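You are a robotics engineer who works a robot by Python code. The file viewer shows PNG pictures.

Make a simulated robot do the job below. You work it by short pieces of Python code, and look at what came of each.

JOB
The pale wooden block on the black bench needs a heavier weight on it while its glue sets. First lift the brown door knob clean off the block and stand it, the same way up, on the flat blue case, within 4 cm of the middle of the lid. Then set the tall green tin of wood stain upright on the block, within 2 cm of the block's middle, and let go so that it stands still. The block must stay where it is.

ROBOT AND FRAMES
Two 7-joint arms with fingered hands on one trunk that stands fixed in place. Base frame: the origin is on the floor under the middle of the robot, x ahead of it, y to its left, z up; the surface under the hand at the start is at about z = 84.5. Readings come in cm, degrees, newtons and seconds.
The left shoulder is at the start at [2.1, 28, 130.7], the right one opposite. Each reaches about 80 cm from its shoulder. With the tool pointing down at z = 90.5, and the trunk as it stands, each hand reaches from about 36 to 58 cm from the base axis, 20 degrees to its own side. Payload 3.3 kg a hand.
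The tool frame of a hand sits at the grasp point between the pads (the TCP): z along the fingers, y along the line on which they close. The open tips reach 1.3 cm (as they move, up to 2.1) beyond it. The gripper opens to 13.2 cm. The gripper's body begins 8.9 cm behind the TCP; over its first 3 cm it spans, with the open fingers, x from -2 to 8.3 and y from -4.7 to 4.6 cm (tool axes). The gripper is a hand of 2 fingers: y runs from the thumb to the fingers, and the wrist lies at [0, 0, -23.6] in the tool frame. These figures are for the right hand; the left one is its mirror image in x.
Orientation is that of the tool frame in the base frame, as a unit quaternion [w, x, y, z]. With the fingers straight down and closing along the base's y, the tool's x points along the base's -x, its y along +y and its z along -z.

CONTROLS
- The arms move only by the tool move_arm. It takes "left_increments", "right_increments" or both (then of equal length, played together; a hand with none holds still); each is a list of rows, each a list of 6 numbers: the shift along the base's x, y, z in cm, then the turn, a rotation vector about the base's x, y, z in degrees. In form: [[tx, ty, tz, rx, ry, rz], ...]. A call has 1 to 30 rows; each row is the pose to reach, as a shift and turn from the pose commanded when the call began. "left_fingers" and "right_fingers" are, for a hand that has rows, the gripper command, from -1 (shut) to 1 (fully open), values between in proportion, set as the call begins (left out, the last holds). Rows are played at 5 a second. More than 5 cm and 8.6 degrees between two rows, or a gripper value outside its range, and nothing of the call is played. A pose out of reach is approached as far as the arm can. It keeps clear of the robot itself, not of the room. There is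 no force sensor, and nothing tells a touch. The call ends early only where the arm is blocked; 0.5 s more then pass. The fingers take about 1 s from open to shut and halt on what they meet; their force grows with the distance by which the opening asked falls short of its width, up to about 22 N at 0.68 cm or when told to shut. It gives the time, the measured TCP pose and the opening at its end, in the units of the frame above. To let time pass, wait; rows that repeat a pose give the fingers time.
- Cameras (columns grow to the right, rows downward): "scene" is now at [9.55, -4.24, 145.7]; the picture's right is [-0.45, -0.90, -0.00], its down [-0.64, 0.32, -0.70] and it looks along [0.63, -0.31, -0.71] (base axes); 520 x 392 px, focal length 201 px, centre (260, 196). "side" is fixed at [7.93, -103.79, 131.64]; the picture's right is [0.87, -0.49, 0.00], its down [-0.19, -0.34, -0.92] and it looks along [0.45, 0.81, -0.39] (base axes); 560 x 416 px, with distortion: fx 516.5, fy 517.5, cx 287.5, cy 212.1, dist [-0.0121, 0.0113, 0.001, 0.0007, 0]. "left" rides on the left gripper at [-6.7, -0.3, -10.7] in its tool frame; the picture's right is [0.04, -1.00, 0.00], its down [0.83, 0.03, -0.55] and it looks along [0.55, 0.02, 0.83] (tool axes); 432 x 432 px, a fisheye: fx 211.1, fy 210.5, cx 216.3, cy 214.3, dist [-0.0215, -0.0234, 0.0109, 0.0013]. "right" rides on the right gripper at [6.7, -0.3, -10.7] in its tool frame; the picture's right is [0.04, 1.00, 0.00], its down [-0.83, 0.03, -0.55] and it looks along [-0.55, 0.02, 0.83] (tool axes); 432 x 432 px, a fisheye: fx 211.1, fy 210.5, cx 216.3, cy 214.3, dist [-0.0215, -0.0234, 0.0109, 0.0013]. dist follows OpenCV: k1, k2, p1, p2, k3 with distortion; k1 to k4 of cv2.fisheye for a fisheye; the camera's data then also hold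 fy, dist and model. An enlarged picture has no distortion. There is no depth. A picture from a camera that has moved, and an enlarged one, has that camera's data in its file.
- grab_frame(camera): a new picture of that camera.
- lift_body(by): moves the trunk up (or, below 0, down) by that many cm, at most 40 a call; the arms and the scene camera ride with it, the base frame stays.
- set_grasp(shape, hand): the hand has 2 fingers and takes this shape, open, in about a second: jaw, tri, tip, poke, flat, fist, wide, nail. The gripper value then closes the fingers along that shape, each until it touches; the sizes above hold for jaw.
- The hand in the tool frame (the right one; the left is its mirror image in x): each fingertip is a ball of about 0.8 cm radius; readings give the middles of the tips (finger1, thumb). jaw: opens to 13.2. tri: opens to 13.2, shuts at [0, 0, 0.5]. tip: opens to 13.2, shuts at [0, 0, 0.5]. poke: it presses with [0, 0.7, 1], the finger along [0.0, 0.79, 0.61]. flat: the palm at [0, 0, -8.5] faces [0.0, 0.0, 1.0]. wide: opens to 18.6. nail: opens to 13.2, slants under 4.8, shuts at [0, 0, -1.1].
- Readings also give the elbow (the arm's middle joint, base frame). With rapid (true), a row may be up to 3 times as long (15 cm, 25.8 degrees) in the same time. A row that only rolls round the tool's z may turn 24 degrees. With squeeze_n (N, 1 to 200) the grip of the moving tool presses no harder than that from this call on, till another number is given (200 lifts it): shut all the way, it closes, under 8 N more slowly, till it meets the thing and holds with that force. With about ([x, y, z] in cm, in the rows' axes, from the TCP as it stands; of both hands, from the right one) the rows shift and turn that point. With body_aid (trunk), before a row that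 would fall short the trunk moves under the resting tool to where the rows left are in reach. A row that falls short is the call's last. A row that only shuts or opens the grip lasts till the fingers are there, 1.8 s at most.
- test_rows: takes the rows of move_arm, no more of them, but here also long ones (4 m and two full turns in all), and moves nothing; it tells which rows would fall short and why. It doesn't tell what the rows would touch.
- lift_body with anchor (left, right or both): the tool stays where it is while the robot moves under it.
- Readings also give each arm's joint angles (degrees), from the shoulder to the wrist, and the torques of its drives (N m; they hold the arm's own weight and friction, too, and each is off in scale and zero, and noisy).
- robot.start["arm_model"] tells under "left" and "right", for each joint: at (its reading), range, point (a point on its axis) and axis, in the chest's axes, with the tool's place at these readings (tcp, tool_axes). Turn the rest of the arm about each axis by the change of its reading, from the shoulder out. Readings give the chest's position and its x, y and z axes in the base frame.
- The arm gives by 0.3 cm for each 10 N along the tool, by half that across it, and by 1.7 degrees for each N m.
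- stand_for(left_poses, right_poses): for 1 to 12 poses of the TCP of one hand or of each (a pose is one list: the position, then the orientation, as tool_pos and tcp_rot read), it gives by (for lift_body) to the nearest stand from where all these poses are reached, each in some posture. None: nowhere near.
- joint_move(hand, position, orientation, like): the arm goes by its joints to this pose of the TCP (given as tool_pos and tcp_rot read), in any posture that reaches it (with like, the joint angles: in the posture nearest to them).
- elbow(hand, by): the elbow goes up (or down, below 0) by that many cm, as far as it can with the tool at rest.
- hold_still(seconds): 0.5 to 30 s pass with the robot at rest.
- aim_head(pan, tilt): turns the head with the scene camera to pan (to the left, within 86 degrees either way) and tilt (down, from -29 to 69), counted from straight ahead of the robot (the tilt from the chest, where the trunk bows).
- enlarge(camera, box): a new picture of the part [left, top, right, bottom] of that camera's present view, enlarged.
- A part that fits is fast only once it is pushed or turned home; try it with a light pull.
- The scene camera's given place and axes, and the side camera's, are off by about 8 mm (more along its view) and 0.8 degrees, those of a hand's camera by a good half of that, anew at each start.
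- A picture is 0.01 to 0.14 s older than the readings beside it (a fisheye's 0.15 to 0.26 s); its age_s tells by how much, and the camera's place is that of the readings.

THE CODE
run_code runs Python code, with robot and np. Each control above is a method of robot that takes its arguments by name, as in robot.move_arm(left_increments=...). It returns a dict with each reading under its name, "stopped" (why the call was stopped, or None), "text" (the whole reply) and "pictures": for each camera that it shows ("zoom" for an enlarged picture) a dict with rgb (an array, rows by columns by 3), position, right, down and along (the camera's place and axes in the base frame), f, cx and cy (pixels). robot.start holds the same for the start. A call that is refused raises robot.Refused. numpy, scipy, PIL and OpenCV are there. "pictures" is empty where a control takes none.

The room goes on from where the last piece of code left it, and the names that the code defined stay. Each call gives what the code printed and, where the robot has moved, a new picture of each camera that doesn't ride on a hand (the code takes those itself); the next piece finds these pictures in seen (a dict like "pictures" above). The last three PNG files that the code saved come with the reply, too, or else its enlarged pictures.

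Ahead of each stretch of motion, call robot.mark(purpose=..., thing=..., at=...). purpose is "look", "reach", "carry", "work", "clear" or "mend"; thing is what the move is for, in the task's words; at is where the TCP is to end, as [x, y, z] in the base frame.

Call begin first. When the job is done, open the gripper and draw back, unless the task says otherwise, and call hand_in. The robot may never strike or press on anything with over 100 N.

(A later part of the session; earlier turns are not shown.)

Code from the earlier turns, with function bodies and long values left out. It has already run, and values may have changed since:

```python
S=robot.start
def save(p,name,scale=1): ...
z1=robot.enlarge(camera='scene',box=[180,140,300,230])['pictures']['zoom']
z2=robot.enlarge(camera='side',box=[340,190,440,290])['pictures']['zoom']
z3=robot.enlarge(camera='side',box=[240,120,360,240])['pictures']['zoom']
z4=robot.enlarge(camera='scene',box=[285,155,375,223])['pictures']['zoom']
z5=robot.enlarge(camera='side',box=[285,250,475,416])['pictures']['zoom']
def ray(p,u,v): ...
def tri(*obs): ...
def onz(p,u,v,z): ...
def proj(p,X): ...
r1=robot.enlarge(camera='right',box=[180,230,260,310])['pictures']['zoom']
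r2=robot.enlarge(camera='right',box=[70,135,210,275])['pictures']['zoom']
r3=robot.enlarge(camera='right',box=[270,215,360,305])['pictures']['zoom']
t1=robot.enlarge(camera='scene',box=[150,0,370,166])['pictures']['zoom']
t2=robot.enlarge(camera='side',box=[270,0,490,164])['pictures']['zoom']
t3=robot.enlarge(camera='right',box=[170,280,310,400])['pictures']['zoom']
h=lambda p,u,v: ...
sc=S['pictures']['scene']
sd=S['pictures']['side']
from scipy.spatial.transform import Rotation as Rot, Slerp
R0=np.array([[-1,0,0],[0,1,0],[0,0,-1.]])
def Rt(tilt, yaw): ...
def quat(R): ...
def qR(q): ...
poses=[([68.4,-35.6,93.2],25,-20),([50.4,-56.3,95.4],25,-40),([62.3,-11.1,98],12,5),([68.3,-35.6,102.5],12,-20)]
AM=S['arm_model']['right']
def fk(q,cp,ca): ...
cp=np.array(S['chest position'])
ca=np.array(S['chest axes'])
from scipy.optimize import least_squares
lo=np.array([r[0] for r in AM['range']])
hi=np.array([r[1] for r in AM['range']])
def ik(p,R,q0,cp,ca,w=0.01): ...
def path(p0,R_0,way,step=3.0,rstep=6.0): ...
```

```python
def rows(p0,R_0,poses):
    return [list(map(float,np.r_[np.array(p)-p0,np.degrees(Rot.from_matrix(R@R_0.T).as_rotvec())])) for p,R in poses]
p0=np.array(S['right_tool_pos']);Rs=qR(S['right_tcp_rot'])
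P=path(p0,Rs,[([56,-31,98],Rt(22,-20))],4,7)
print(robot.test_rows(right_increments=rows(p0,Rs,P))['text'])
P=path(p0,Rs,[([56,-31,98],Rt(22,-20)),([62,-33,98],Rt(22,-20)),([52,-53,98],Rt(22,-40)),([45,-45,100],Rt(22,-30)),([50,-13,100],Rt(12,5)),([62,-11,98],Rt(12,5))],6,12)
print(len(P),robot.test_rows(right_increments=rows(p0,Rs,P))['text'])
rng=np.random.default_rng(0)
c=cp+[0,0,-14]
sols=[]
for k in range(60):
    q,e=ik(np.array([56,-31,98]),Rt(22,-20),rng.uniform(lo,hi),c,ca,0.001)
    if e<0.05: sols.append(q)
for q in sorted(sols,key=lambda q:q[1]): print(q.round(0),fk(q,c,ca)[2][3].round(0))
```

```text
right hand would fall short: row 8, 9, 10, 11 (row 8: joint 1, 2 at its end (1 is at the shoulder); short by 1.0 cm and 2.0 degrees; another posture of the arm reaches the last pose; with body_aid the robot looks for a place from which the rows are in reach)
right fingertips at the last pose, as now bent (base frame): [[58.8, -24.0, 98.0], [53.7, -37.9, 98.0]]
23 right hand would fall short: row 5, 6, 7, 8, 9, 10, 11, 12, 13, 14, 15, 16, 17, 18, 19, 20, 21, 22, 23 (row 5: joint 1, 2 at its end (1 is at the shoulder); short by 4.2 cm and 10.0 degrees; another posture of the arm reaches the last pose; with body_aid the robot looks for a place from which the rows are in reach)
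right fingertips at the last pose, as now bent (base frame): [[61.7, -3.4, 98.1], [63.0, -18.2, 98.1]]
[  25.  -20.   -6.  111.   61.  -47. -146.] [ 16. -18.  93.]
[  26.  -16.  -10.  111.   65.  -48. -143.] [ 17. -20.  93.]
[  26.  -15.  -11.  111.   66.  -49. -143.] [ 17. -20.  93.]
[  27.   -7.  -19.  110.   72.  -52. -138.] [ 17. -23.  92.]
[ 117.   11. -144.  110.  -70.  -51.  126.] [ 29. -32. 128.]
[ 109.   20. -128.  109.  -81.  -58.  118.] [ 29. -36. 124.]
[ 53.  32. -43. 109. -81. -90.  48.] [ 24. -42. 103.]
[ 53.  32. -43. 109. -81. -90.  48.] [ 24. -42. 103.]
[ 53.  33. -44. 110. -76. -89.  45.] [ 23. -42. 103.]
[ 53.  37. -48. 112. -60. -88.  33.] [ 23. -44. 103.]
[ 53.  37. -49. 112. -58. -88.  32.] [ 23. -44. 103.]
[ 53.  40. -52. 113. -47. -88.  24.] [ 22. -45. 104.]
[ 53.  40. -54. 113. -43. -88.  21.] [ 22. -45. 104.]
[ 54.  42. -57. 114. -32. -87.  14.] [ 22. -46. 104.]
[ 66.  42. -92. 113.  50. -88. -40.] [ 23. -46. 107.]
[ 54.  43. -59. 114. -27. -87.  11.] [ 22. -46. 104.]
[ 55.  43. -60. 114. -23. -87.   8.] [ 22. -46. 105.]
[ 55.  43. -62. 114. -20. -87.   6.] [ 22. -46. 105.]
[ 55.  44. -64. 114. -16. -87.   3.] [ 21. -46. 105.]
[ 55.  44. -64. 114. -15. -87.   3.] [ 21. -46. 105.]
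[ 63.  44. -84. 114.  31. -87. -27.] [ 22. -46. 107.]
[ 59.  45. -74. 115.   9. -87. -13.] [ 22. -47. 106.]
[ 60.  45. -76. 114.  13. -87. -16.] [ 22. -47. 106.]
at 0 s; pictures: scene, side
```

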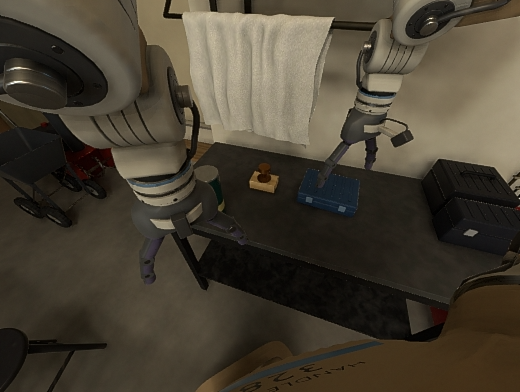

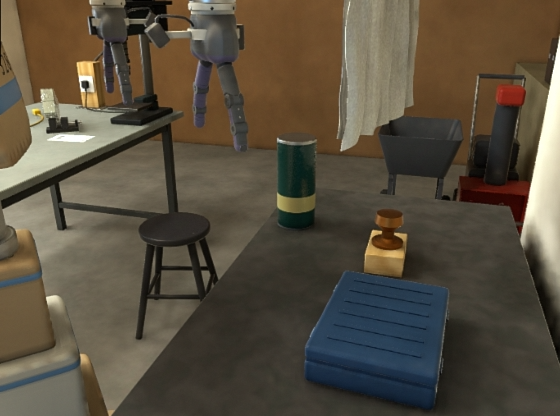

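```python
# hand sample points (tool frame) with radii
HP=[([0,7.4,0.5],.9),([0,-7.5,0.5],.9),([0,6,-4],1.3),([0,-6,-4],1.3),([0,3,-9.5],2.2),([0,-3,-9.5],2.2),([0,0,-14],4.7),([0,0,-18],4.7),([0,0,-23.6],5),([6.9,0,-11.3],2.4)]
hem=np.array([[51.4,-41.8,112.6],[52.3,-41.8,110.5],[57,-39,110],[62,-36.4,110],[66,-34.8,110],[70,-30.7,110],[75.5,-22.9,110],[85,-18.4,109.8]])
tw=np.vstack([np.linspace(hem[i],hem[i+1],6) for i in range(len(hem)-1)])
tw=np.vstack([tw+[0,0,d] for d in np.arange(0,40,1.5)])
def clear(p,R):
    return min(np.linalg.norm(tw-(p+R@np.array(a)),axis=1).min()-r for a,r in HP)
def lowest(p,R): return min((p+R@np.array(a))[2]-r for a,r in HP)
def simj(qa,qb,c,show=True):
    out=[]
    for s in np.linspace(0,1,11):
        q=qa+(qb-qa)*s;t,R,P=fk(q,c,ca)
        out.append((clear(t,R),lowest(t,R)))
        if show: print(round(s,1),t.round(0),R[:,2].round(2),'elb',P[3].round(0),'clr %.1f low %.1f'%out[-1])
    return np.min(out,0)
qa=np.array(AM['at'])
for dz,pe,t,y in [(-14,[54,-35,99],22,-3),(0,[50,-35,100],22,-3),(-14,[50,-36,100],30,0)]:
    c=cp+[0,0,dz]
    qb,e=ik(np.array(pe),Rt(t,y),np.array([45,45,-60,114,-20,-70,10.]),c,ca,0.003)
    print(dz,pe,qb.round(0),e)
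    simj(qa,qb,c)
```

```text
-14 [54, -35, 99] [ 49.  65. -54. 122. -23. -57.   6.] 0.0008434659589586828
0.0 [ 33. -38. 102.] [ 0. -0. -1.] elb [ 14. -47. 136.] clr 13.3 low 100.2
0.1 [ 36. -42. 102.] [ 0.18  0.01 -0.98] elb [ 11. -50. 134.] clr 13.4 low 100.0
0.2 [ 38. -46. 101.] [ 0.34  0.02 -0.94] elb [  8. -52. 132.] clr 14.1 low 99.5
0.3 [ 40. -48. 100.] [ 0.49  0.02 -0.87] elb [  6. -54. 129.] clr 14.3 low 98.8
0.4 [ 42. -49.  99.] [ 0.6   0.01 -0.8 ] elb [  4. -56. 126.] clr 13.6 low 97.8
0.5 [ 44. -50.  98.] [ 0.7  -0.   -0.71] elb [  4. -57. 122.] clr 12.9 low 96.8
0.6 [ 46. -49.  98.] [ 0.77 -0.01 -0.63] elb [  4. -57. 118.] clr 12.1 low 96.0
0.7 [ 48. -46.  97.] [ 0.83 -0.03 -0.56] elb [  6. -57. 115.] clr 11.5 low 95.3
0.8 [ 51. -43.  97.] [ 0.87 -0.04 -0.49] elb [  8. -56. 112.] clr 10.7 low 94.3
0.9 [ 53. -39.  98.] [ 0.9  -0.04 -0.43] elb [ 11. -55. 110.] clr 9.7 low 94.0
1.0 [ 54. -35.  99.] [ 0.93 -0.05 -0.37] elb [ 14. -53. 108.] clr 9.0 low 94.4
0 [50, -35, 100] [ 27.  59. -69. 115.  35. -47. -36.] 0.006090984816435411
0.0 [ 33. -38. 116.] [ 0. -0. -1.] elb [ 14. -47. 150.] clr 13.3 low 114.2
0.1 [ 37. -41. 114.] [ 0.18  0.09 -0.98] elb [ 11. -50. 148.] clr 12.7 low 112.1
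0.2 [ 39. -43. 113.] [ 0.35  0.17 -0.92] elb [  9. -53. 145.] clr 12.4 low 110.4
0.3 [ 42. -44. 111.] [ 0.52  0.22 -0.83] elb [  7. -55. 142.] clr 11.0 low 109.2
0.4 [ 44. -45. 110.] [ 0.66  0.24 -0.71] elb [  5. -56. 138.] clr 8.8 low 108.2
0.5 [ 47. -45. 109.] [ 0.78  0.22 -0.59] elb [  5. -57. 134.] clr 7.3 low 107.2
0.6 [ 48. -44. 108.] [ 0.86  0.18 -0.48] elb [  5. -57. 130.] clr 6.5 low 104.6
0.7 [ 49. -43. 106.] [ 0.91  0.12 -0.4 ] elb [  5. -57. 126.] clr 7.2 low 101.7
0.8 [ 50. -41. 104.] [ 0.93  0.05 -0.35] elb [  7. -56. 122.] clr 8.3 low 99.2
0.9 [ 50. -39. 102.] [ 0.94 -0.01 -0.35] elb [  8. -54. 119.] clr 8.3 low 97.1
1.0 [ 50. -35. 100.] [ 0.93 -0.05 -0.37] elb [ 11. -52. 116.] clr 9.7 low 95.4
-14 [50, -36, 100] [ 61.  70. -53. 129. -57. -47.  34.] 0.005046767047903146
0.0 [ 33. -38. 102.] [ 0. -0. -1.] elb [ 14. -47. 136.] clr 13.3 low 100.2
0.1 [ 35. -43. 102.] [ 0.15 -0.02 -0.99] elb [ 10. -50. 135.] clr 14.2 low 100.5
0.2 [ 35. -47. 102.] [ 0.28 -0.04 -0.96] elb [  7. -52. 133.] clr 15.8 low 100.3
0.3 [ 36. -50. 101.] [ 0.38 -0.06 -0.92] elb [  5. -54. 130.] clr 16.5 low 99.3
0.4 [ 37. -51.  99.] [ 0.47 -0.07 -0.88] elb [  3. -55. 127.] clr 16.6 low 97.8
0.5 [ 38. -51.  98.] [ 0.55 -0.07 -0.83] elb [  3. -56. 124.] clr 16.3 low 96.2
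0.6 [ 40. -50.  97.] [ 0.62 -0.07 -0.78] elb [  3. -57. 120.] clr 15.5 low 94.9
0.7 [ 43. -48.  96.] [ 0.68 -0.06 -0.73] elb [  5. -57. 117.] clr 14.4 low 94.3
0.8 [ 45. -44.  97.] [ 0.75 -0.04 -0.66] elb [  7. -57. 115.] clr 13.4 low 94.7
0.9 [ 48. -40.  98.] [ 0.81 -0.02 -0.59] elb [ 10. -56. 113.] clr 11.7 low 96.2
1.0 [ 50. -36. 100.] [ 0.87  0.   -0.5 ] elb [ 14. -55. 112.] clr 9.0 low 97.3
at 0 s; pictures: none, as the robot has not moved
```

```python
Rk=Rt(22,-4)
pre=np.array([68.9,-35.6,93.3])-14*Rk[:,2]
c=cp+[0,0,-14]
qb,e=ik(pre,Rk,np.array([48,52,-56,114,-20,-65,6.]),c,ca,0.003)
print(pre,qb.round(0),e,simj(qa,qb,c,False))
robot.mark(purpose='reach',thing='brown door knob',at=[68.9,-35.6,93.3])
r=robot.lift_body(by=-14)
print(r['text'])
```

```text
[ 55.95104606 -34.69452093  98.54449231] [ 49.  61. -54. 118. -22. -58.   2.] 0.0004150224770461628 [ 8.54508593 93.45243313]
clock: 2.3
left_tool_pos: [28.24, -2.98, 101.52]
left_tcp_rot: [0.0, 0.0, 1.0, 0.001]
left_finger_gap: 13.17
left_shape: jaw
left_fingertips: [[0.09, 7.43, 0.55], [-0.02, -7.52, 0.49]]
left_joint angles: [126.9, -13.9, -91.1, 89.4, -79.8, 33.9, -73.9]
left_joint torques: [7.58, 3.16, 3.09, -2.68, 0.22, -0.06, -0.15]
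left_elbow: [25.25, 18.29, 132.56]
right_tool_pos: [33.81, -38.64, 101.33]
right_tcp_rot: [-0.002, -0.001, 1.0, 0.001]
right_finger_gap: 13.17
right_shape: jaw
right_fingertips: [[-0.04, 7.37, 0.52], [-0.01, -7.34, 0.54]]
right_joint angles: [-19.2, 140.7, 22.1, 116.1, -58.4, 36.7, 56.7]
right_joint torques: [8.61, 6.68, 3.31, -1.98, 0.09, 0.04, -0.04]
right_elbow: [13.3, -45.75, 137.32]
trunk travel left (down, up): [-44.8, 31.3]
chest position: [1.15, -0.26, 116.76]
chest axes: [[0.9993, 0.0001, -0.0365], [0.0, 1.0, 0.0019], [0.0365, -0.0019, 0.9993]]
head pan, tilt: [-26.5, 45.4]
at 2 s; pictures: scene, side
```

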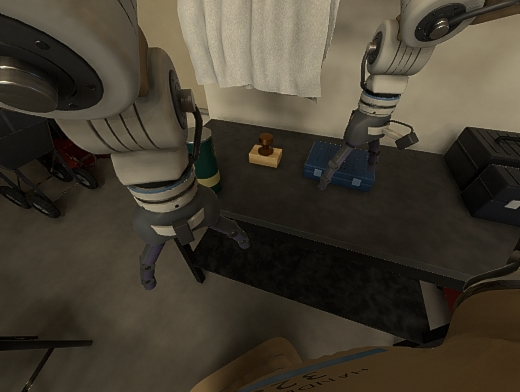

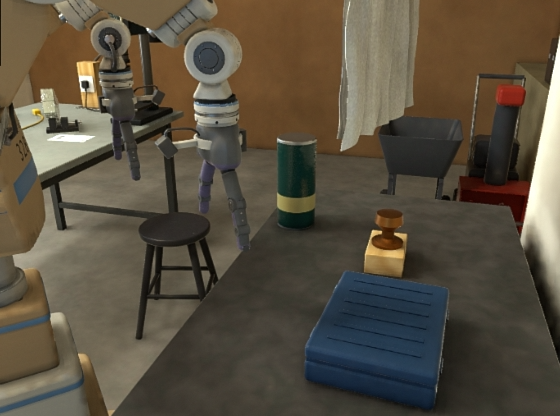

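```python
cp=np.array(r['chest position']);ca=np.array(r['chest axes']);qa=np.array(r['right_joint angles'])
qb,e=ik(pre,Rk,np.array([48,52,-56,114,-20,-65,6.]),cp,ca,0.003)
print(qb.round(0),e);simj(qa,qb,cp)
hz=robot.enlarge(camera='side',box=[110,20,330,260])['pictures']['zoom'];save(hz,'hz.png',2)
pt=np.array(r['right_tool_pos']);Rr=qR(r['right_tcp_rot'])
for a in ([0,7.37,.52],[0,-7.34,.54],[6.7,-.3,-10.7],[0,0,-23.6],[0,0,-12]):
    print(a,(2*proj(hz,pt+Rr@np.array(a))).round(0))
print(hz['f'])
r4=robot.enlarge(camera='right',box=[150,215,370,380])['pictures']['zoom'];save(r4,'r4.png',2)
s4=robot.enlarge(camera='scene',box=[170,70,330,200])['pictures']['zoom'];save(s4,'s4.png',2)
```

```text
[ 50.  61. -54. 119. -22. -58.   3.] 0.00041227301742698206
0.0 [ 34. -38. 102.] [ 0.  0. -1.] elb [ 14. -46. 138.] clr 13.2 low 100.2
0.1 [ 36. -42. 102.] [ 0.2   0.03 -0.98] elb [ 10. -49. 136.] clr 13.1 low 100.0
0.2 [ 39. -45. 101.] [ 0.37  0.05 -0.93] elb [  8. -52. 133.] clr 13.6 low 99.6
0.3 [ 41. -48. 101.] [ 0.52  0.05 -0.85] elb [  6. -54. 130.] clr 13.2 low 98.9
0.4 [ 43. -49. 100.] [ 0.64  0.04 -0.77] elb [  5. -56. 126.] clr 12.2 low 98.0
0.5 [ 45. -49.  99.] [ 0.73  0.02 -0.68] elb [  4. -57. 122.] clr 11.4 low 97.0
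0.6 [ 48. -48.  98.] [ 0.8  0.  -0.6] elb [  5. -57. 118.] clr 10.8 low 96.1
0.7 [ 50. -46.  97.] [ 0.85 -0.02 -0.53] elb [  7. -57. 114.] clr 10.5 low 95.1
0.8 [ 52. -43.  97.] [ 0.88 -0.04 -0.47] elb [  9. -56. 111.] clr 9.4 low 94.0
0.9 [ 54. -39.  98.] [ 0.91 -0.05 -0.42] elb [ 12. -55. 109.] clr 8.5 low 93.6
1.0 [ 56. -35.  99.] [ 0.92 -0.06 -0.37] elb [ 16. -52. 107.] clr 8.8 low 94.0
[0, 7.37, 0.52] [515. 644.]
[0, -7.34, 0.54] [651. 767.]
[6.7, -0.3, -10.7] [408. 471.]
[0, 0, -23.6] [551. 113.]
[0, 0, -12] [565. 415.]
888.7
at 2 s; pictures: hz.png, r4.png, s4.png
```

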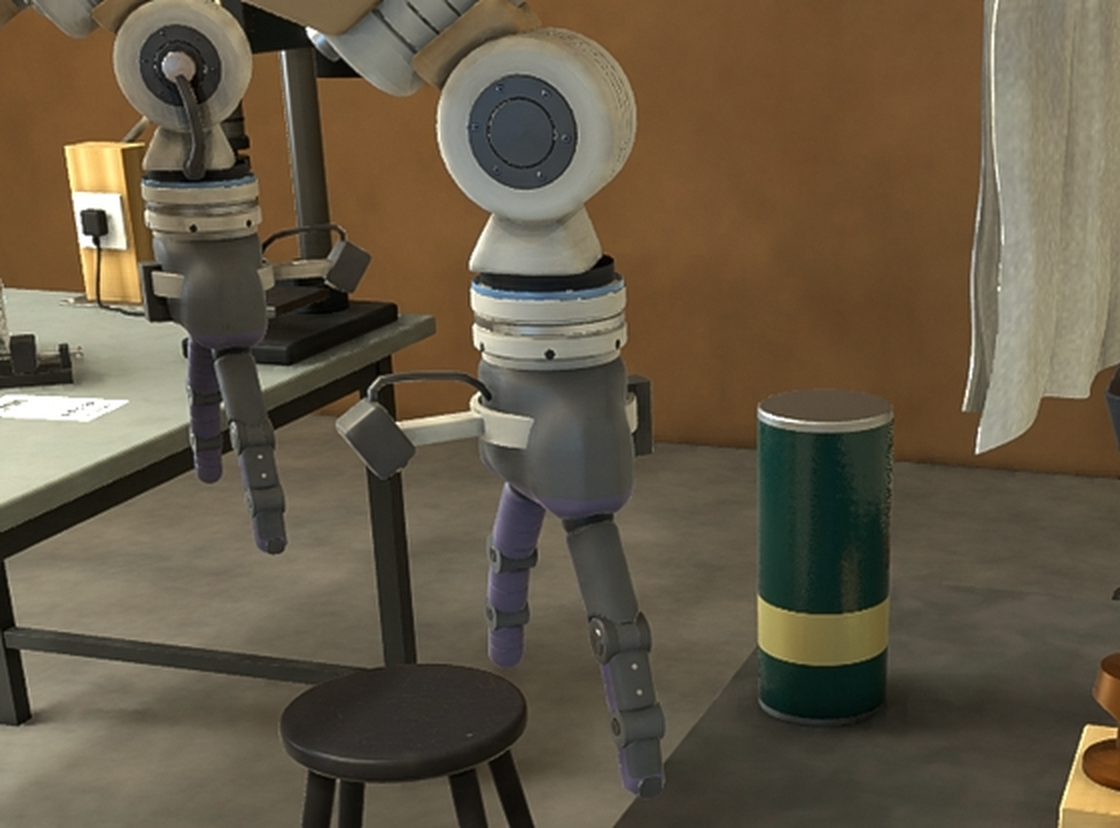

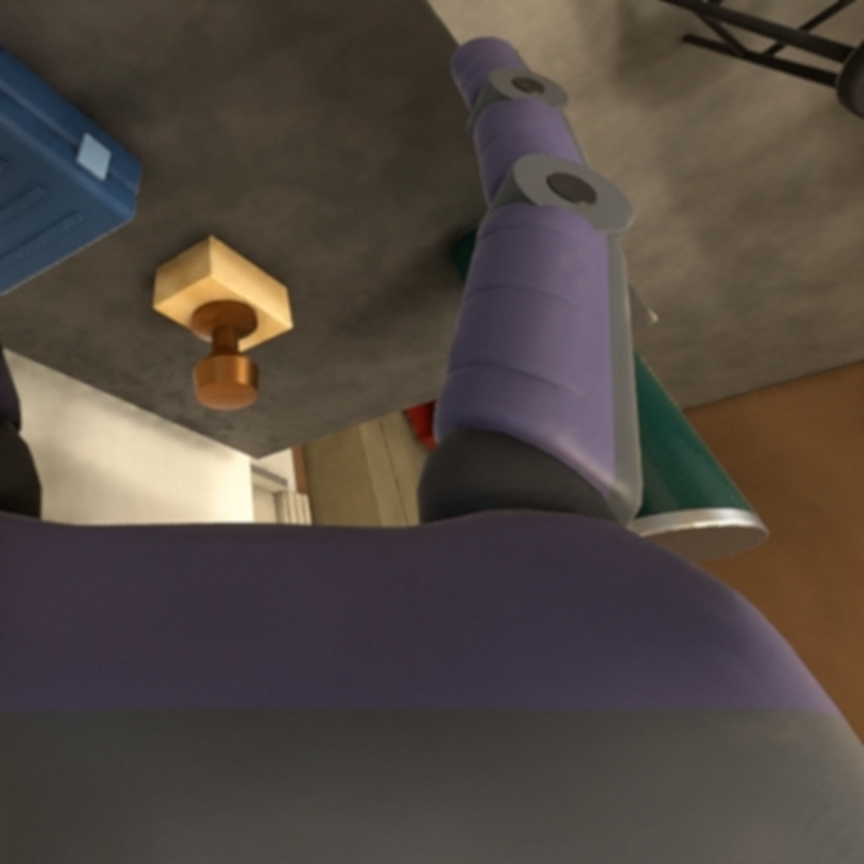

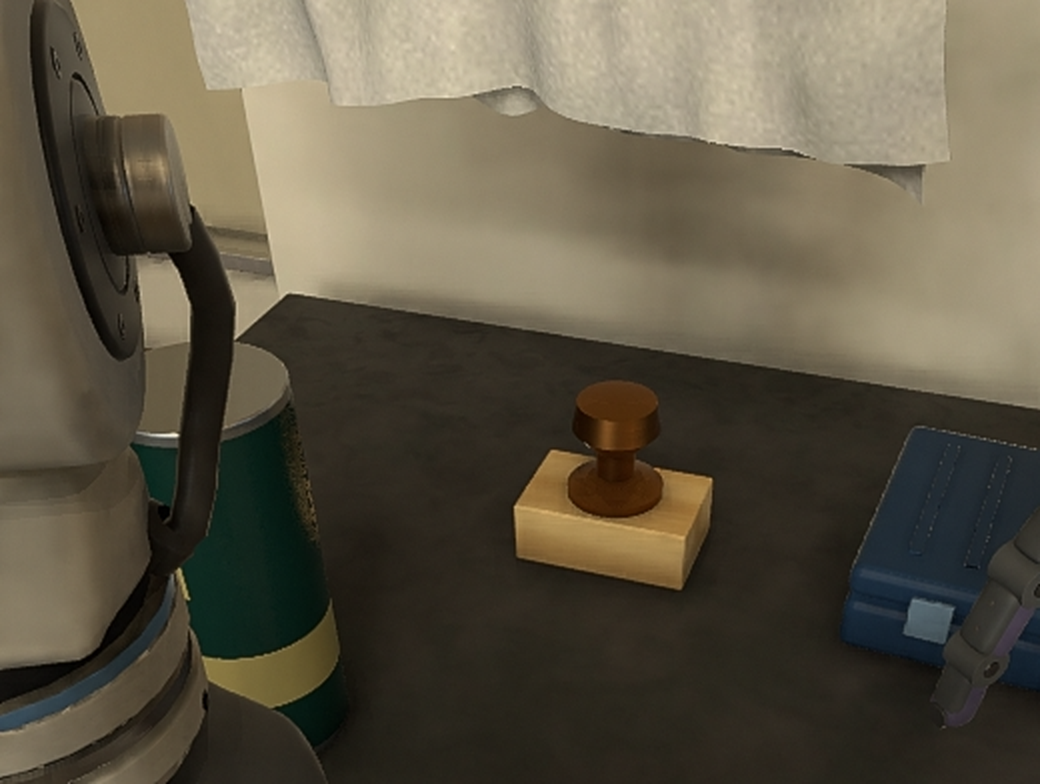

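```python
r=robot.joint_move(hand='right',position=[float(x) for x in pre],orientation=quat(Rk),like=[float(x) for x in qb])
def brief(r):
    R=qR(r['right_tcp_rot']);z=R[:,2]
    print('t',r['clock'],'stopped',r['stopped'],'pos',r['right_tool_pos'],'tilt %.1f yaw %.1f roll %.1f'%(np.degrees(np.arcsin(-z[2])),np.degrees(np.arctan2(z[1],z[0])),np.degrees(np.arcsin(R[2,1]))),'gap',r['right_finger_gap'])
    print(' q',r['right_joint angles'],'elbow',r['right_elbow'],'tq',r['right_joint torques'],'tips',r['right_fingertips'],'chest',r['chest position'])
brief(r)
g1=robot.grab_frame(camera='right')['pictures']['right'];save(g1,'g1.png',2)
u,v=proj(g1,[68.4,-35.6,90]);print(u,v)
r5=robot.enlarge(camera='right',box=[int(u-65),int(v-65),int(u+65),int(v+65)])['pictures']['zoom'];save(r5,'r5.png',2)
```

```text
t 5.7 stopped None pos [55.98, -34.88, 98.49] tilt 22.1 yaw -3.9 roll 0.2 gap 13.18
 q [48.3, 60.9, -50.2, 120.3, -25.0, -59.2, 3.9] elbow [15.38, -52.29, 107.05] tq [10.18, 5.69, 6.42, 2.11, 1.18, 0.03, 0.03] tips [[-0.04, 7.37, 0.52], [-0.01, -7.34, 0.54]] chest [1.19, -0.26, 116.68]
217.8148402141968 119.68870414329886
at 6 s; pictures: scene, side, g1.png, r5.png
```

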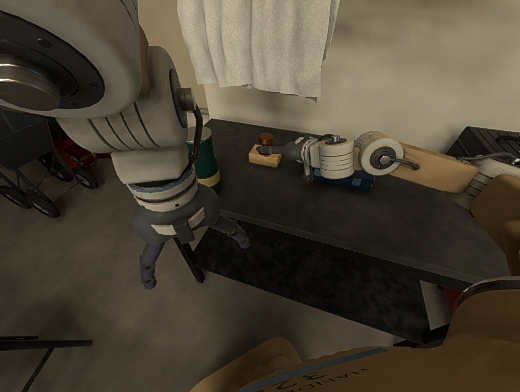

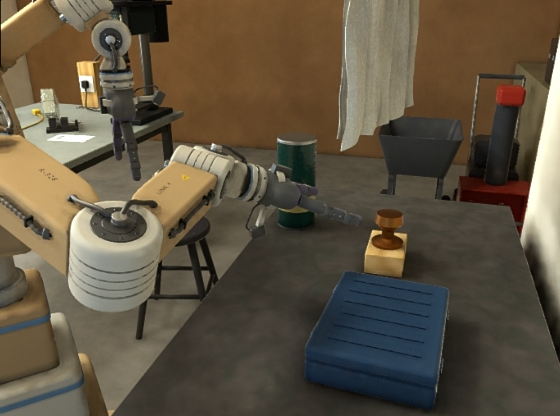

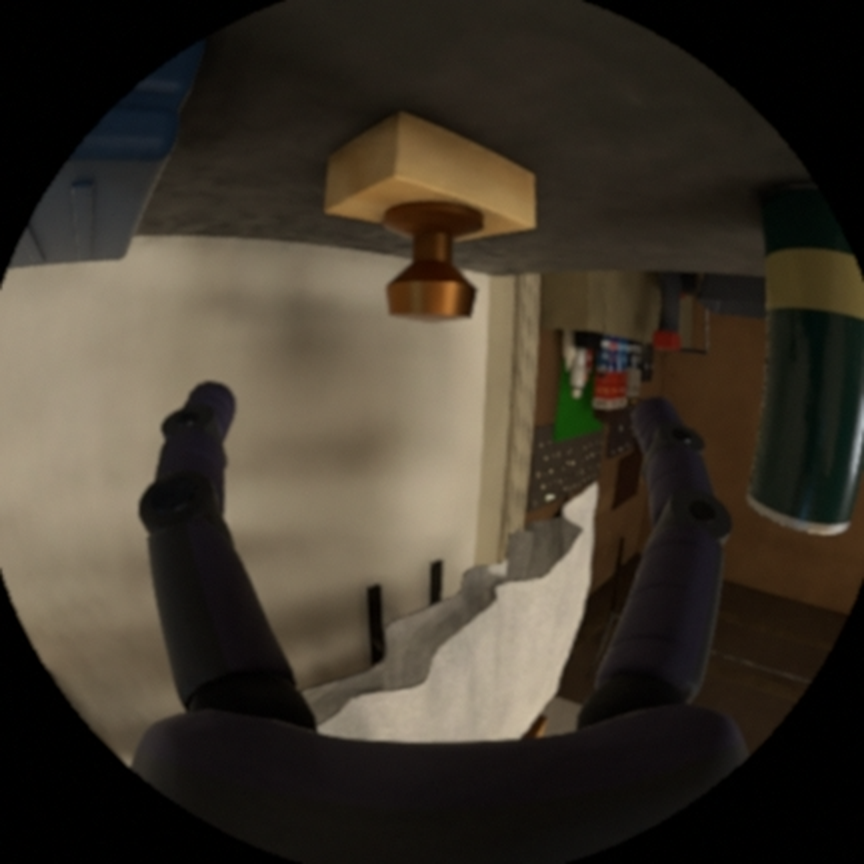

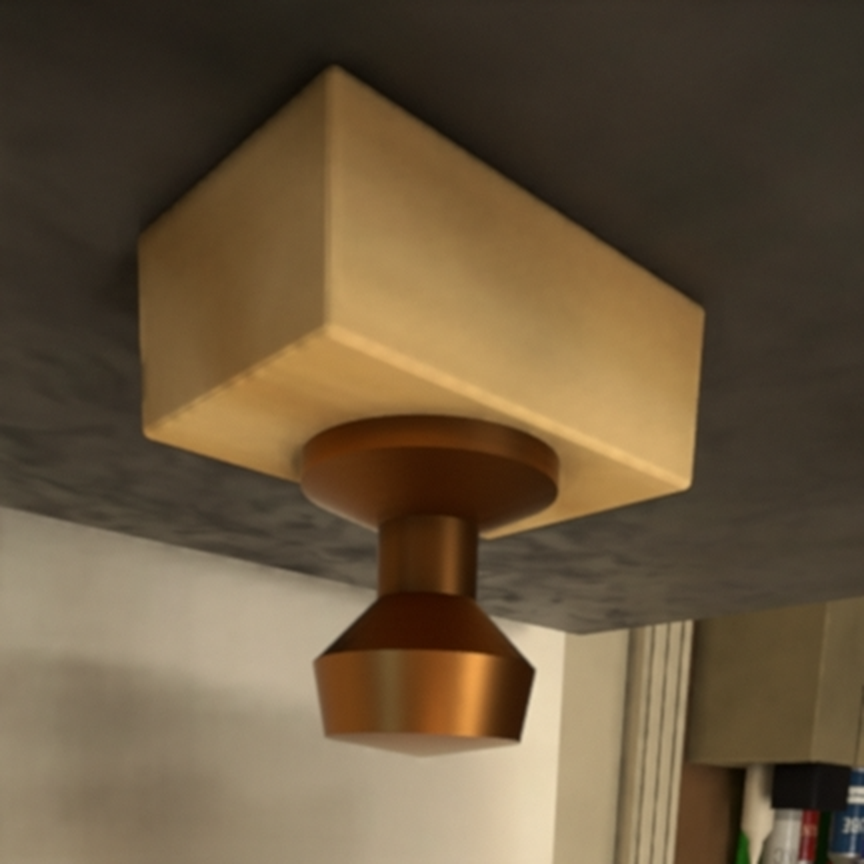

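```python
def H(p,u,v): return (p,u/2,v/2)
cams={'scene':[z1,z4,t1,s4],'side':[z2,z3,z5,t2,hz],'right':[r1,r2,r3,t3,r4,r5,g1]}
def cname(p):
    for k,L in cams.items():
        if any(p is x for x in L): return k
OBS={
'A':[(z1,427,158),(z2,337,283),H(r1,211,326),H(r5,144,434),H(s4,713,478),H(r4,153,309)],
'B':[(z1,409,203),(z2,176,265),H(r1,404,191),H(r5,329,330),H(s4,686,536),H(r4,210,272)],
'C':[(z1,302,177),(z2,207,167),H(r1,677,410),H(r5,692,488),H(s4,514,506),H(r4,293,327)],
'D':[(z1,325,137),(z2,351,181),H(s4,551,451)],
'Bb':[(z1,406,230),(z2,172,342),H(r1,404,94),H(r5,334,64),H(s4,681,589),H(r4,212,236)],
'Ab':[(z2,329,361),H(r1,220,226),H(r5,138,238)],
'Cb':[(z1,303,206),H(r1,661,304),H(r5,705,310),H(s4,517,557)],
'K':[(z1,365,116),(z2,278,97),H(r1,455,570),H(r5,422,750),H(s4,617,400)],
'c1':[H(z4,258,401),H(z5,432,145),H(r2,700,533)],
'c2':[H(z4,330,194),H(z5,824,210),H(r2,522,658)],
'c3':[H(z4,745,531),H(z5,299,425),H(r2,396,260)],
'c4':[H(z4,776,300),H(z5,768,522)],
'T':[(z1,112,146),(z3,269,61)],
'w1':[H(t1,752,681),H(t2,342,700),H(t3,158,154),H(s4,949,160)],
'w2':[H(t1,738,700),H(t2,362,764),H(t3,168,108),H(s4,922,205)],
'bc':[H(t1,311,671),H(s4,290,293),H(t3,346,209),H(r4,260,457),H(r5,580,634)],
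}
pg=np.array(r['right_tool_pos']);Rg=qR(r['right_tcp_rot'])
KNOWN=[(H(hz,507,651),pt+Rr@[0,7.37,.52],5),(H(hz,641,775),pt+Rr@[0,-7.34,.54],5),
       (H(g1,212,404),pg+Rg@[0,-7.34,.54],3),(H(g1,654,420),pg+Rg@[0,7.37,.52],3)]
def fix(p,e):
    M=np.array([p['right'],p['down'],p['along']]).T
    M2=M@Rot.from_rotvec(np.radians(e[3:])).as_matrix()
    q=dict(p);q['position']=p['position']+M@e[:3];q['right'],q['down'],q['along']=M2.T
    return q
def BA():
    global ERR
    names=list(OBS);cn=list(cams)
    x0=np.r_[np.zeros(18),np.concatenate([tri(*OBS[n])[0] for n in names])]
    sig=np.array([.45,.45,.7,.5,.5,.5]*2+[.25,.25,.4,.3,.3,.3])
    def res(x):
        E={k:x[6*i:6*i+6] for i,k in enumerate(cn)};out=[x[:18]/sig]
        for j,n in enumerate(names):
            X=x[18+3*j:21+3*j]
            for p,u,v in OBS[n]:
                s=np.hypot(1.2,p['f']*0.0015)
                out.append((proj(fix(p,E[cname(p)]),X)-[u,v])/s)
        for (p,u,v),X,s in KNOWN: out.append((proj(fix(p,E[cname(p)]),X)-[u,v])/(s/2))
        return np.concatenate(out)
    s=least_squares(res,x0,loss='soft_l1')
    ERR={k:s.x[6*i:6*i+6] for i,k in enumerate(cn)}
    print('rms',np.sqrt(np.mean(s.fun**2)),{k:v.round(2) for k,v in ERR.items()})
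    return {n:s.x[18+3*j:21+3*j] for j,n in enumerate(names)}
X=BA()
for n in X: print(n,X[n].round(2))
print('block',((X['A']+X['C'])/2).round(2),((X['B']+X['D'])/2).round(2),'case',np.mean([X[k] for k in ('c1','c2','c3','c4')],0).round(2))
f5=fix(r5,ERR['right'])
def onx(p,u,v,P):
    o,d=ray(p,u,v);n=np.r_[(P-o)[:2],0];n/=np.linalg.norm(n);return (o+d*((P-o)@n)/(d@n)).round(2)
for uv in [(324,736),(521,741),(314,663),(536,670),(379,597),(476,600),(379,525),(478,530),(300,478),(558,485)]:
    print(uv,onx(f5,uv[0]/2,uv[1]/2,X['K']))
```

```text
rms 0.4676885631813053 {'scene': array([0.12, 0.11, 1.02, 0.03, 0.09, 0.08]), 'side': array([ 0.15, -0.12, -0.23,  0.18,  0.17,  0.04]), 'right': array([-0.15, -0.24,  0.34,  0.01,  0.14,  0.19])}
A [ 66.94 -42.08  88.37]
B [ 61.96 -37.22  88.42]
C [ 69.69 -29.49  88.43]
D [ 74.55 -34.33  88.4 ]
Bb [ 62.09 -37.19  84.51]
Ab [ 66.96 -42.1   84.56]
Cb [ 69.7  -29.5   84.58]
K [ 68.23 -35.78  94.83]
c1 [ 52.66 -46.51  90.5 ]
c2 [ 60.64 -55.64  90.45]
c3 [ 40.65 -56.91  90.51]
c4 [ 48.69 -66.07  90.49]
T [ 62.29 -11.56 104.41]
w1 [ 51.42 -41.91 112.48]
w2 [ 52.34 -41.84 110.36]
bc [113.25 -27.9   84.4 ]
block [ 68.32 -35.79  88.4 ] [ 68.25 -35.77  88.41] case [ 50.66 -56.28  90.49]
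(324, 736) [ 68.09 -38.19  94.63]
(521, 741) [ 68.37 -33.38  94.6 ]
(314, 663) [ 68.08 -38.44  92.95]
(536, 670) [ 68.39 -33.1   92.93]
(379, 597) [ 68.17 -36.92  91.4 ]
(476, 600) [ 68.3  -34.61  91.4 ]
(379, 525) [ 68.17 -36.95  89.82]
(478, 530) [ 68.3  -34.63  89.85]
(300, 478) [ 68.06 -38.8   88.87]
(558, 485) [ 68.4  -32.81  88.82]
at 6 s; pictures: none, as the robot has not moved
```

```python
from scipy.interpolate import PchipInterpolator
def smooth(p0,R_0,way,vmax=2.5,wmax=5.0,nmin=3):
    Ps=np.array([p0]+[w[0] for w in way],float)
    Vs=np.array([np.zeros(3)]+[np.degrees(Rot.from_matrix(w[1]@R_0.T).as_rotvec()) for w in way])
    d=np.maximum(np.linalg.norm(np.diff(Ps,axis=0),axis=1)/vmax,np.linalg.norm(np.diff(Vs,axis=0),axis=1)/wmax)
    s=np.r_[0,np.cumsum(d)];f=PchipInterpolator(s,np.hstack([Ps,Vs]))
    n=int(max(nmin,np.ceil(s[-1]*1.35)));n=min(n,30)
    tt=np.linspace(0,1,401);v=np.minimum(1,np.minimum(tt/0.2,(1-tt)/0.3));cu=np.r_[0,np.cumsum((v[1:]+v[:-1])/2)];cu/=cu[-1]
    out=[]
    for i in range(1,n+1):
        y=f(np.interp(i/n,tt,cu)*s[-1]);out.append((y[:3],Rot.from_rotvec(np.radians(y[3:])).as_matrix()@R_0))
    return out
cmd=[pre.copy(),Rk.copy()]
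def go(way,fingers=None,vmax=2.5,wmax=5.0,nmin=3,test=False,**kw):
    global r
    P=smooth(cmd[0],cmd[1],way,vmax,wmax,nmin);rw=rows(cmd[0],cmd[1],P)
    print(len(P),'rows; towel clr %.1f, lowest %.1f'%(min(clear(*x) for x in P),min(lowest(*x) for x in P)))
    if test:
        print(robot.test_rows(right_increments=rw)['text']);return P
    if fingers is not None: kw['right_fingers']=fingers
    r=robot.move_arm(right_increments=rw,**kw);cmd[0],cmd[1]=P[-1];brief(r);return P
gk=np.array([68.25,-35.68,93.3])
P=go([(gk,Rk)],test=True,vmax=2.2)
```

```text
9 rows; towel clr 7.3, lowest 88.7
every row is in reach
right fingertips at the last pose, as now bent (base frame): [[69.2, -28.3, 93.1], [68.2, -43.1, 93.1]]
at 6 s; pictures: scene, side
```

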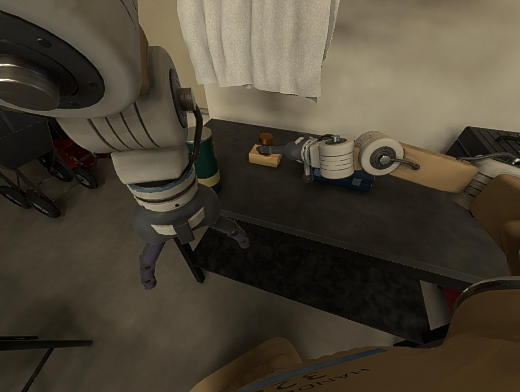

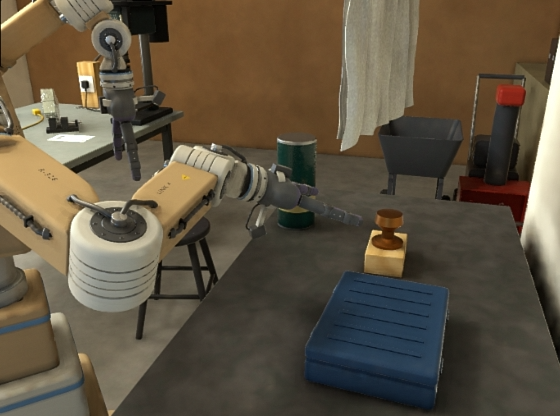

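```python
robot.mark(purpose='reach',thing='brown door knob',at=[float(x) for x in gk])
P=go([(gk,Rk)],fingers=0.35,vmax=2.2)
g2=robot.grab_frame(camera='right')['pictures']['right'];save(g2,'g2.png',2)
a=robot.enlarge(camera='side',box=[320,180,440,280])['pictures']['zoom'];save(a,'a.png',2)
b=robot.enlarge(camera='scene',box=[230,110,320,180])['pictures']['zoom'];save(b,'b.png',2)
```

```text
9 rows; towel clr 7.3, lowest 88.7
t 7.9 stopped None pos [68.15, -35.77, 93.31] tilt 22.1 yaw -3.9 roll 0.2 gap 8.76
 q [55.3, 43.4, -58.6, 82.2, -8.0, -40.5, -16.0] elbow [21.84, -46.39, 104.19] tq [15.28, 4.4, 6.33, 2.57, 1.45, 0.22, -0.06] tips [[0.02, 5.24, 0.47], [-0.07, -5.28, 0.48]] chest [1.09, -0.17, 116.69]
at 8 s; pictures: scene, side, g2.png, a.png, b.png
```

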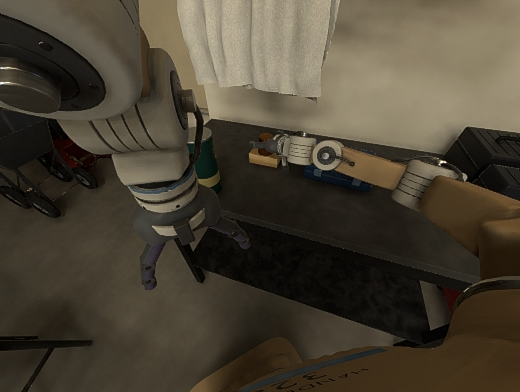

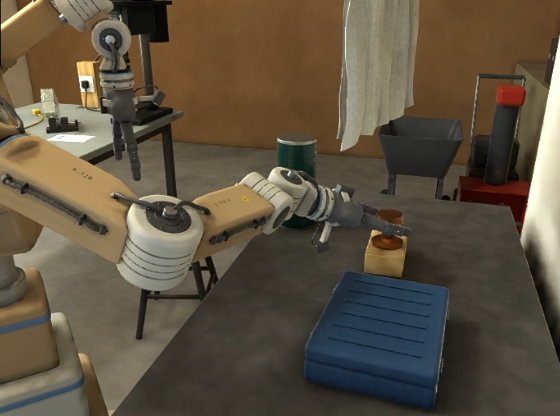

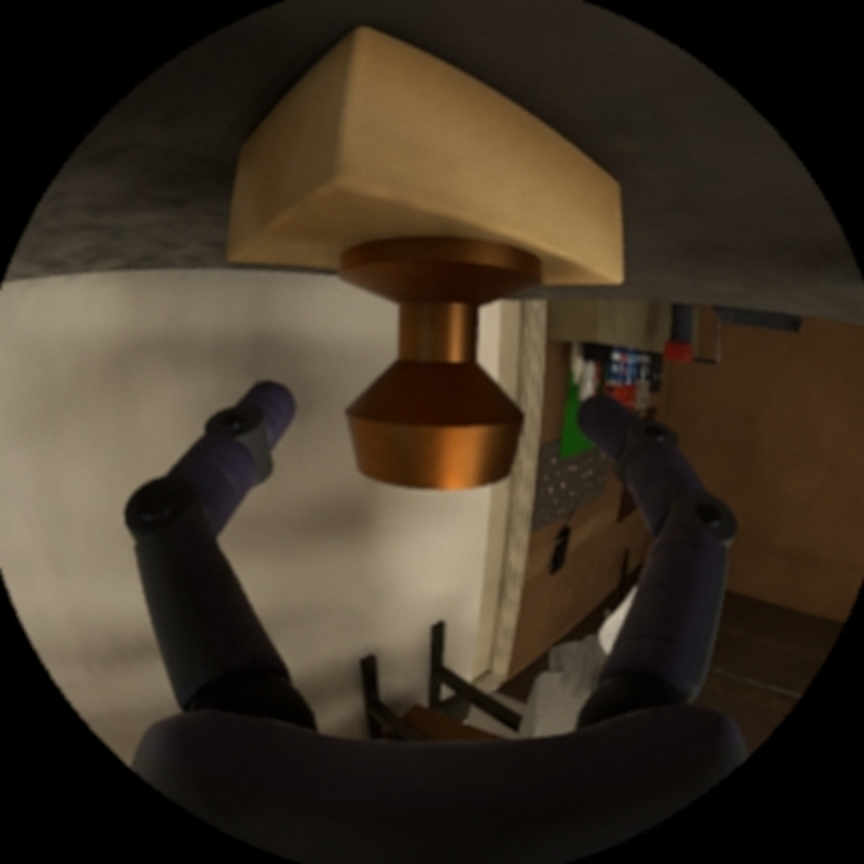

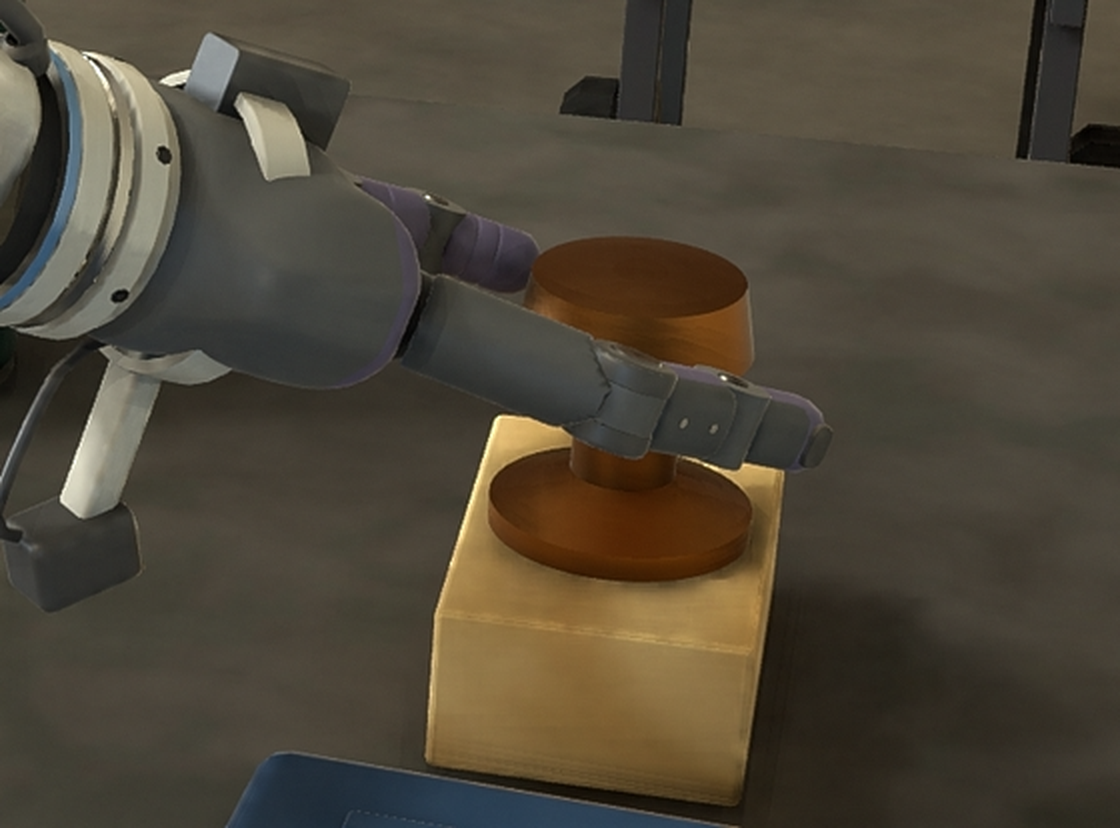

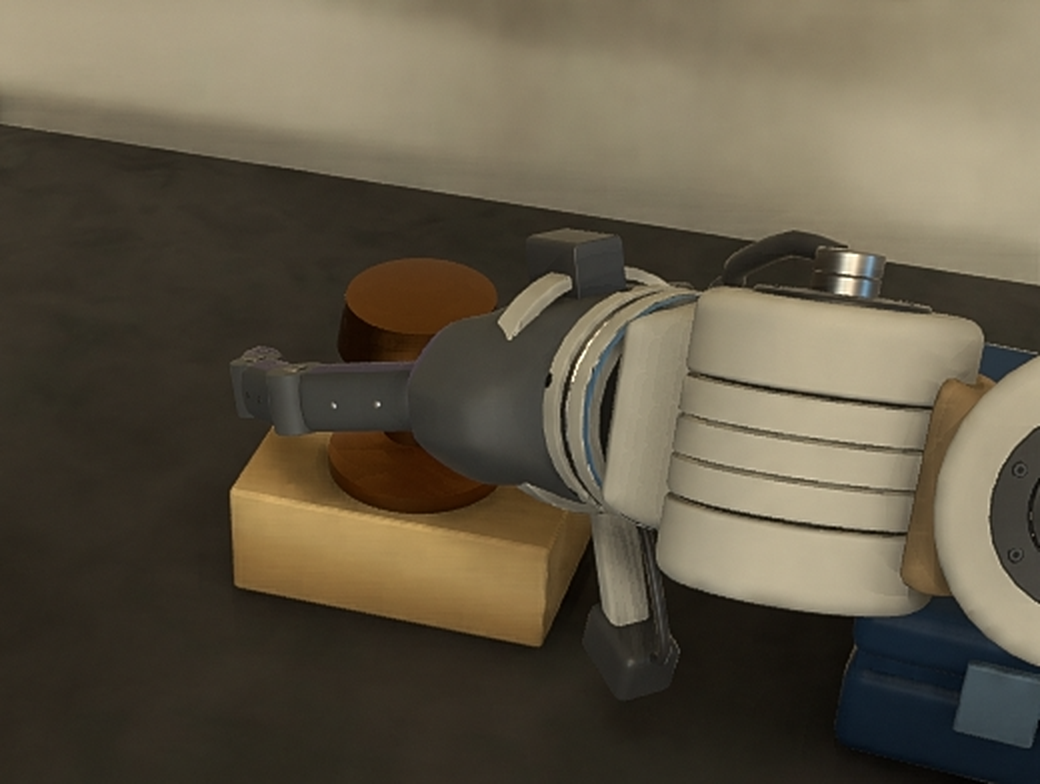

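```python
r=robot.move_arm(right_increments=[[0,0,0,0,0,0]],right_fingers=-1);brief(r)
g3=robot.grab_frame(camera='right')['pictures']['right'];save(g3,'g3.png',2)
a=robot.enlarge(camera='side',box=[320,180,440,280])['pictures']['zoom'];save(a,'a.png',2)
```

```text
t 10.4 stopped None pos [68.1, -35.75, 93.39] tilt 22.1 yaw -4.1 roll 0.2 gap 1.69
 q [55.3, 43.4, -58.7, 82.3, -7.8, -40.6, -16.0] elbow [21.84, -46.39, 104.19] tq [15.27, 4.08, 6.28, 2.55, 1.45, 0.3, -0.07] tips [[0.02, 0.1, -0.17], [0.02, -1.11, 0.19]] chest [1.05, -0.17, 116.69]
at 11 s; pictures: scene, side, g3.png, a.png
```

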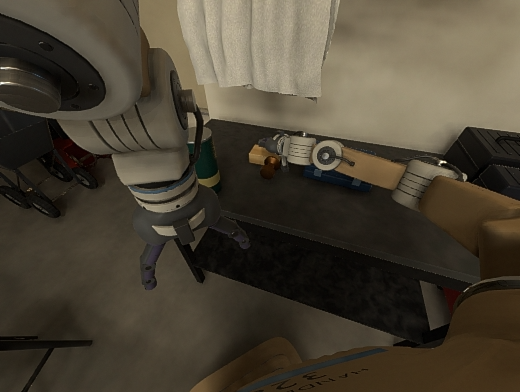

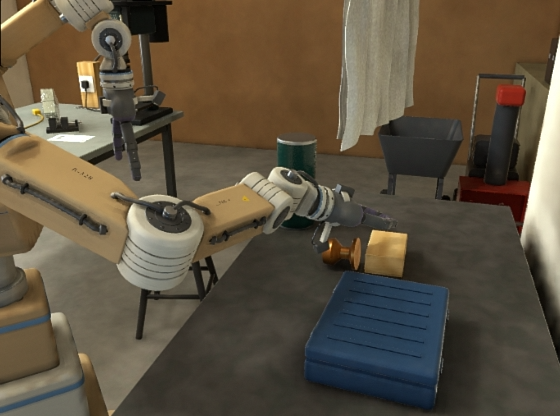

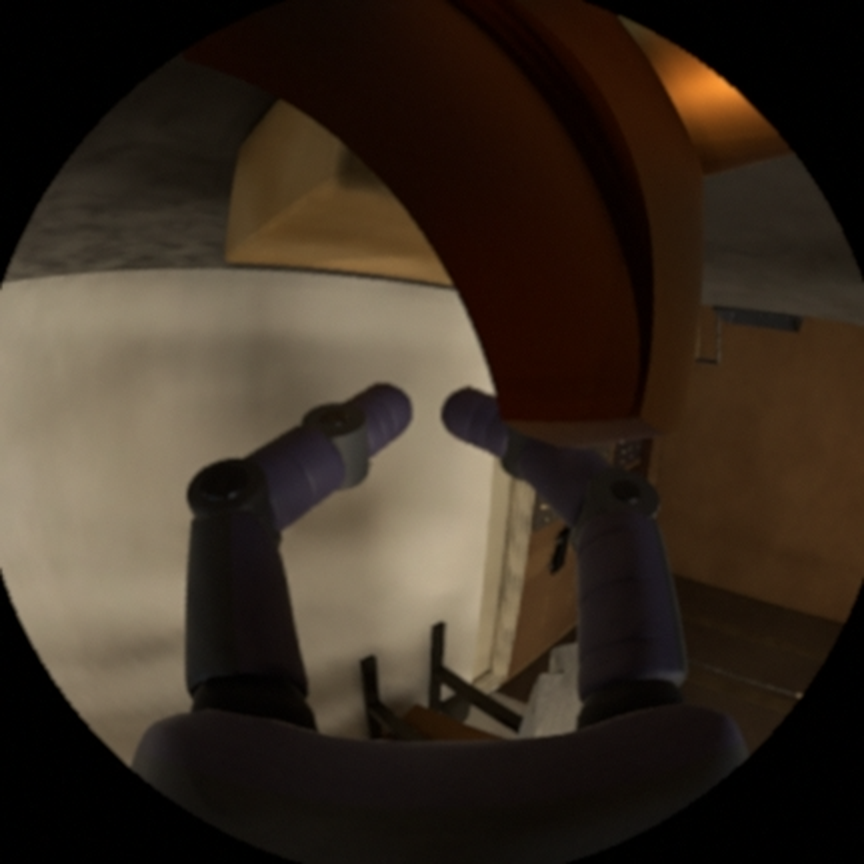

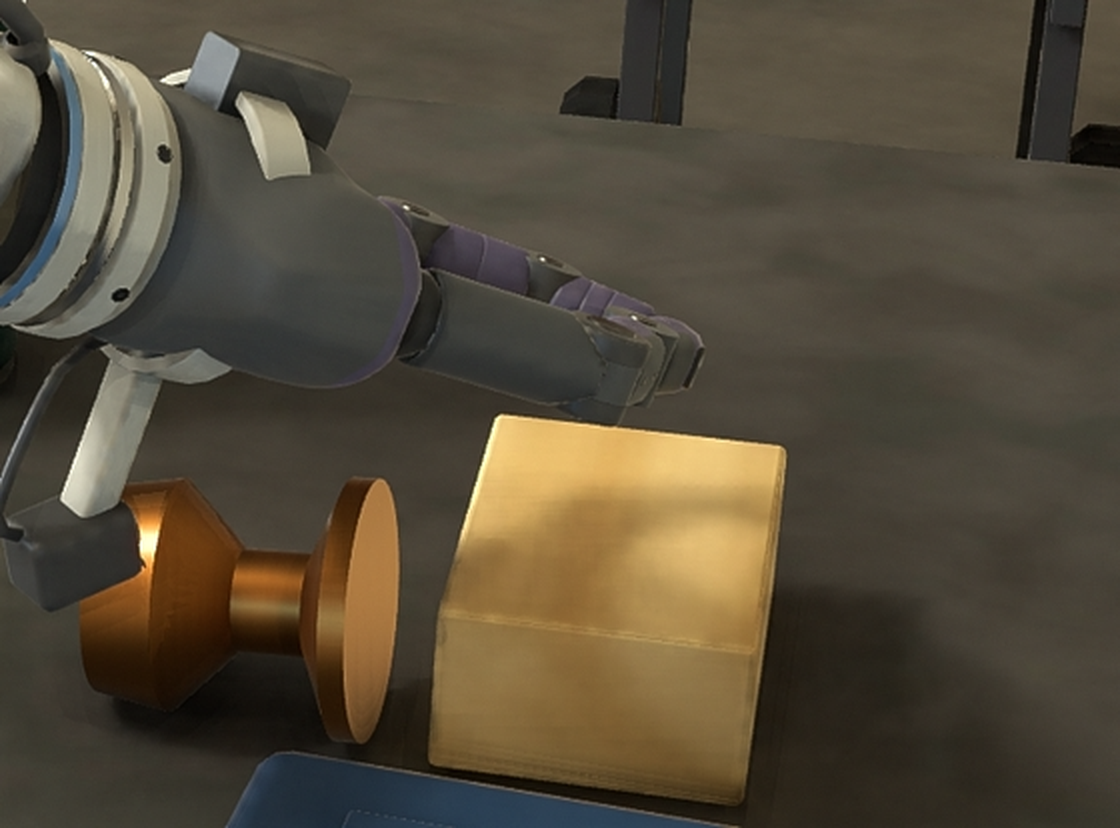

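```python
o=robot.grab_frame(camera='right');print(o['text']);g4=o['pictures']['right'];save(g4,'g4.png',2)
a1=robot.enlarge(camera='side',box=[310,200,420,290])['pictures']['zoom'];save(a1,'a.png',2)
b1=robot.enlarge(camera='scene',box=[230,125,310,190])['pictures']['zoom'];save(b1,'b.png',2)
```

```text
taken
at 11 s; pictures: g4.png, a.png, b.png
```

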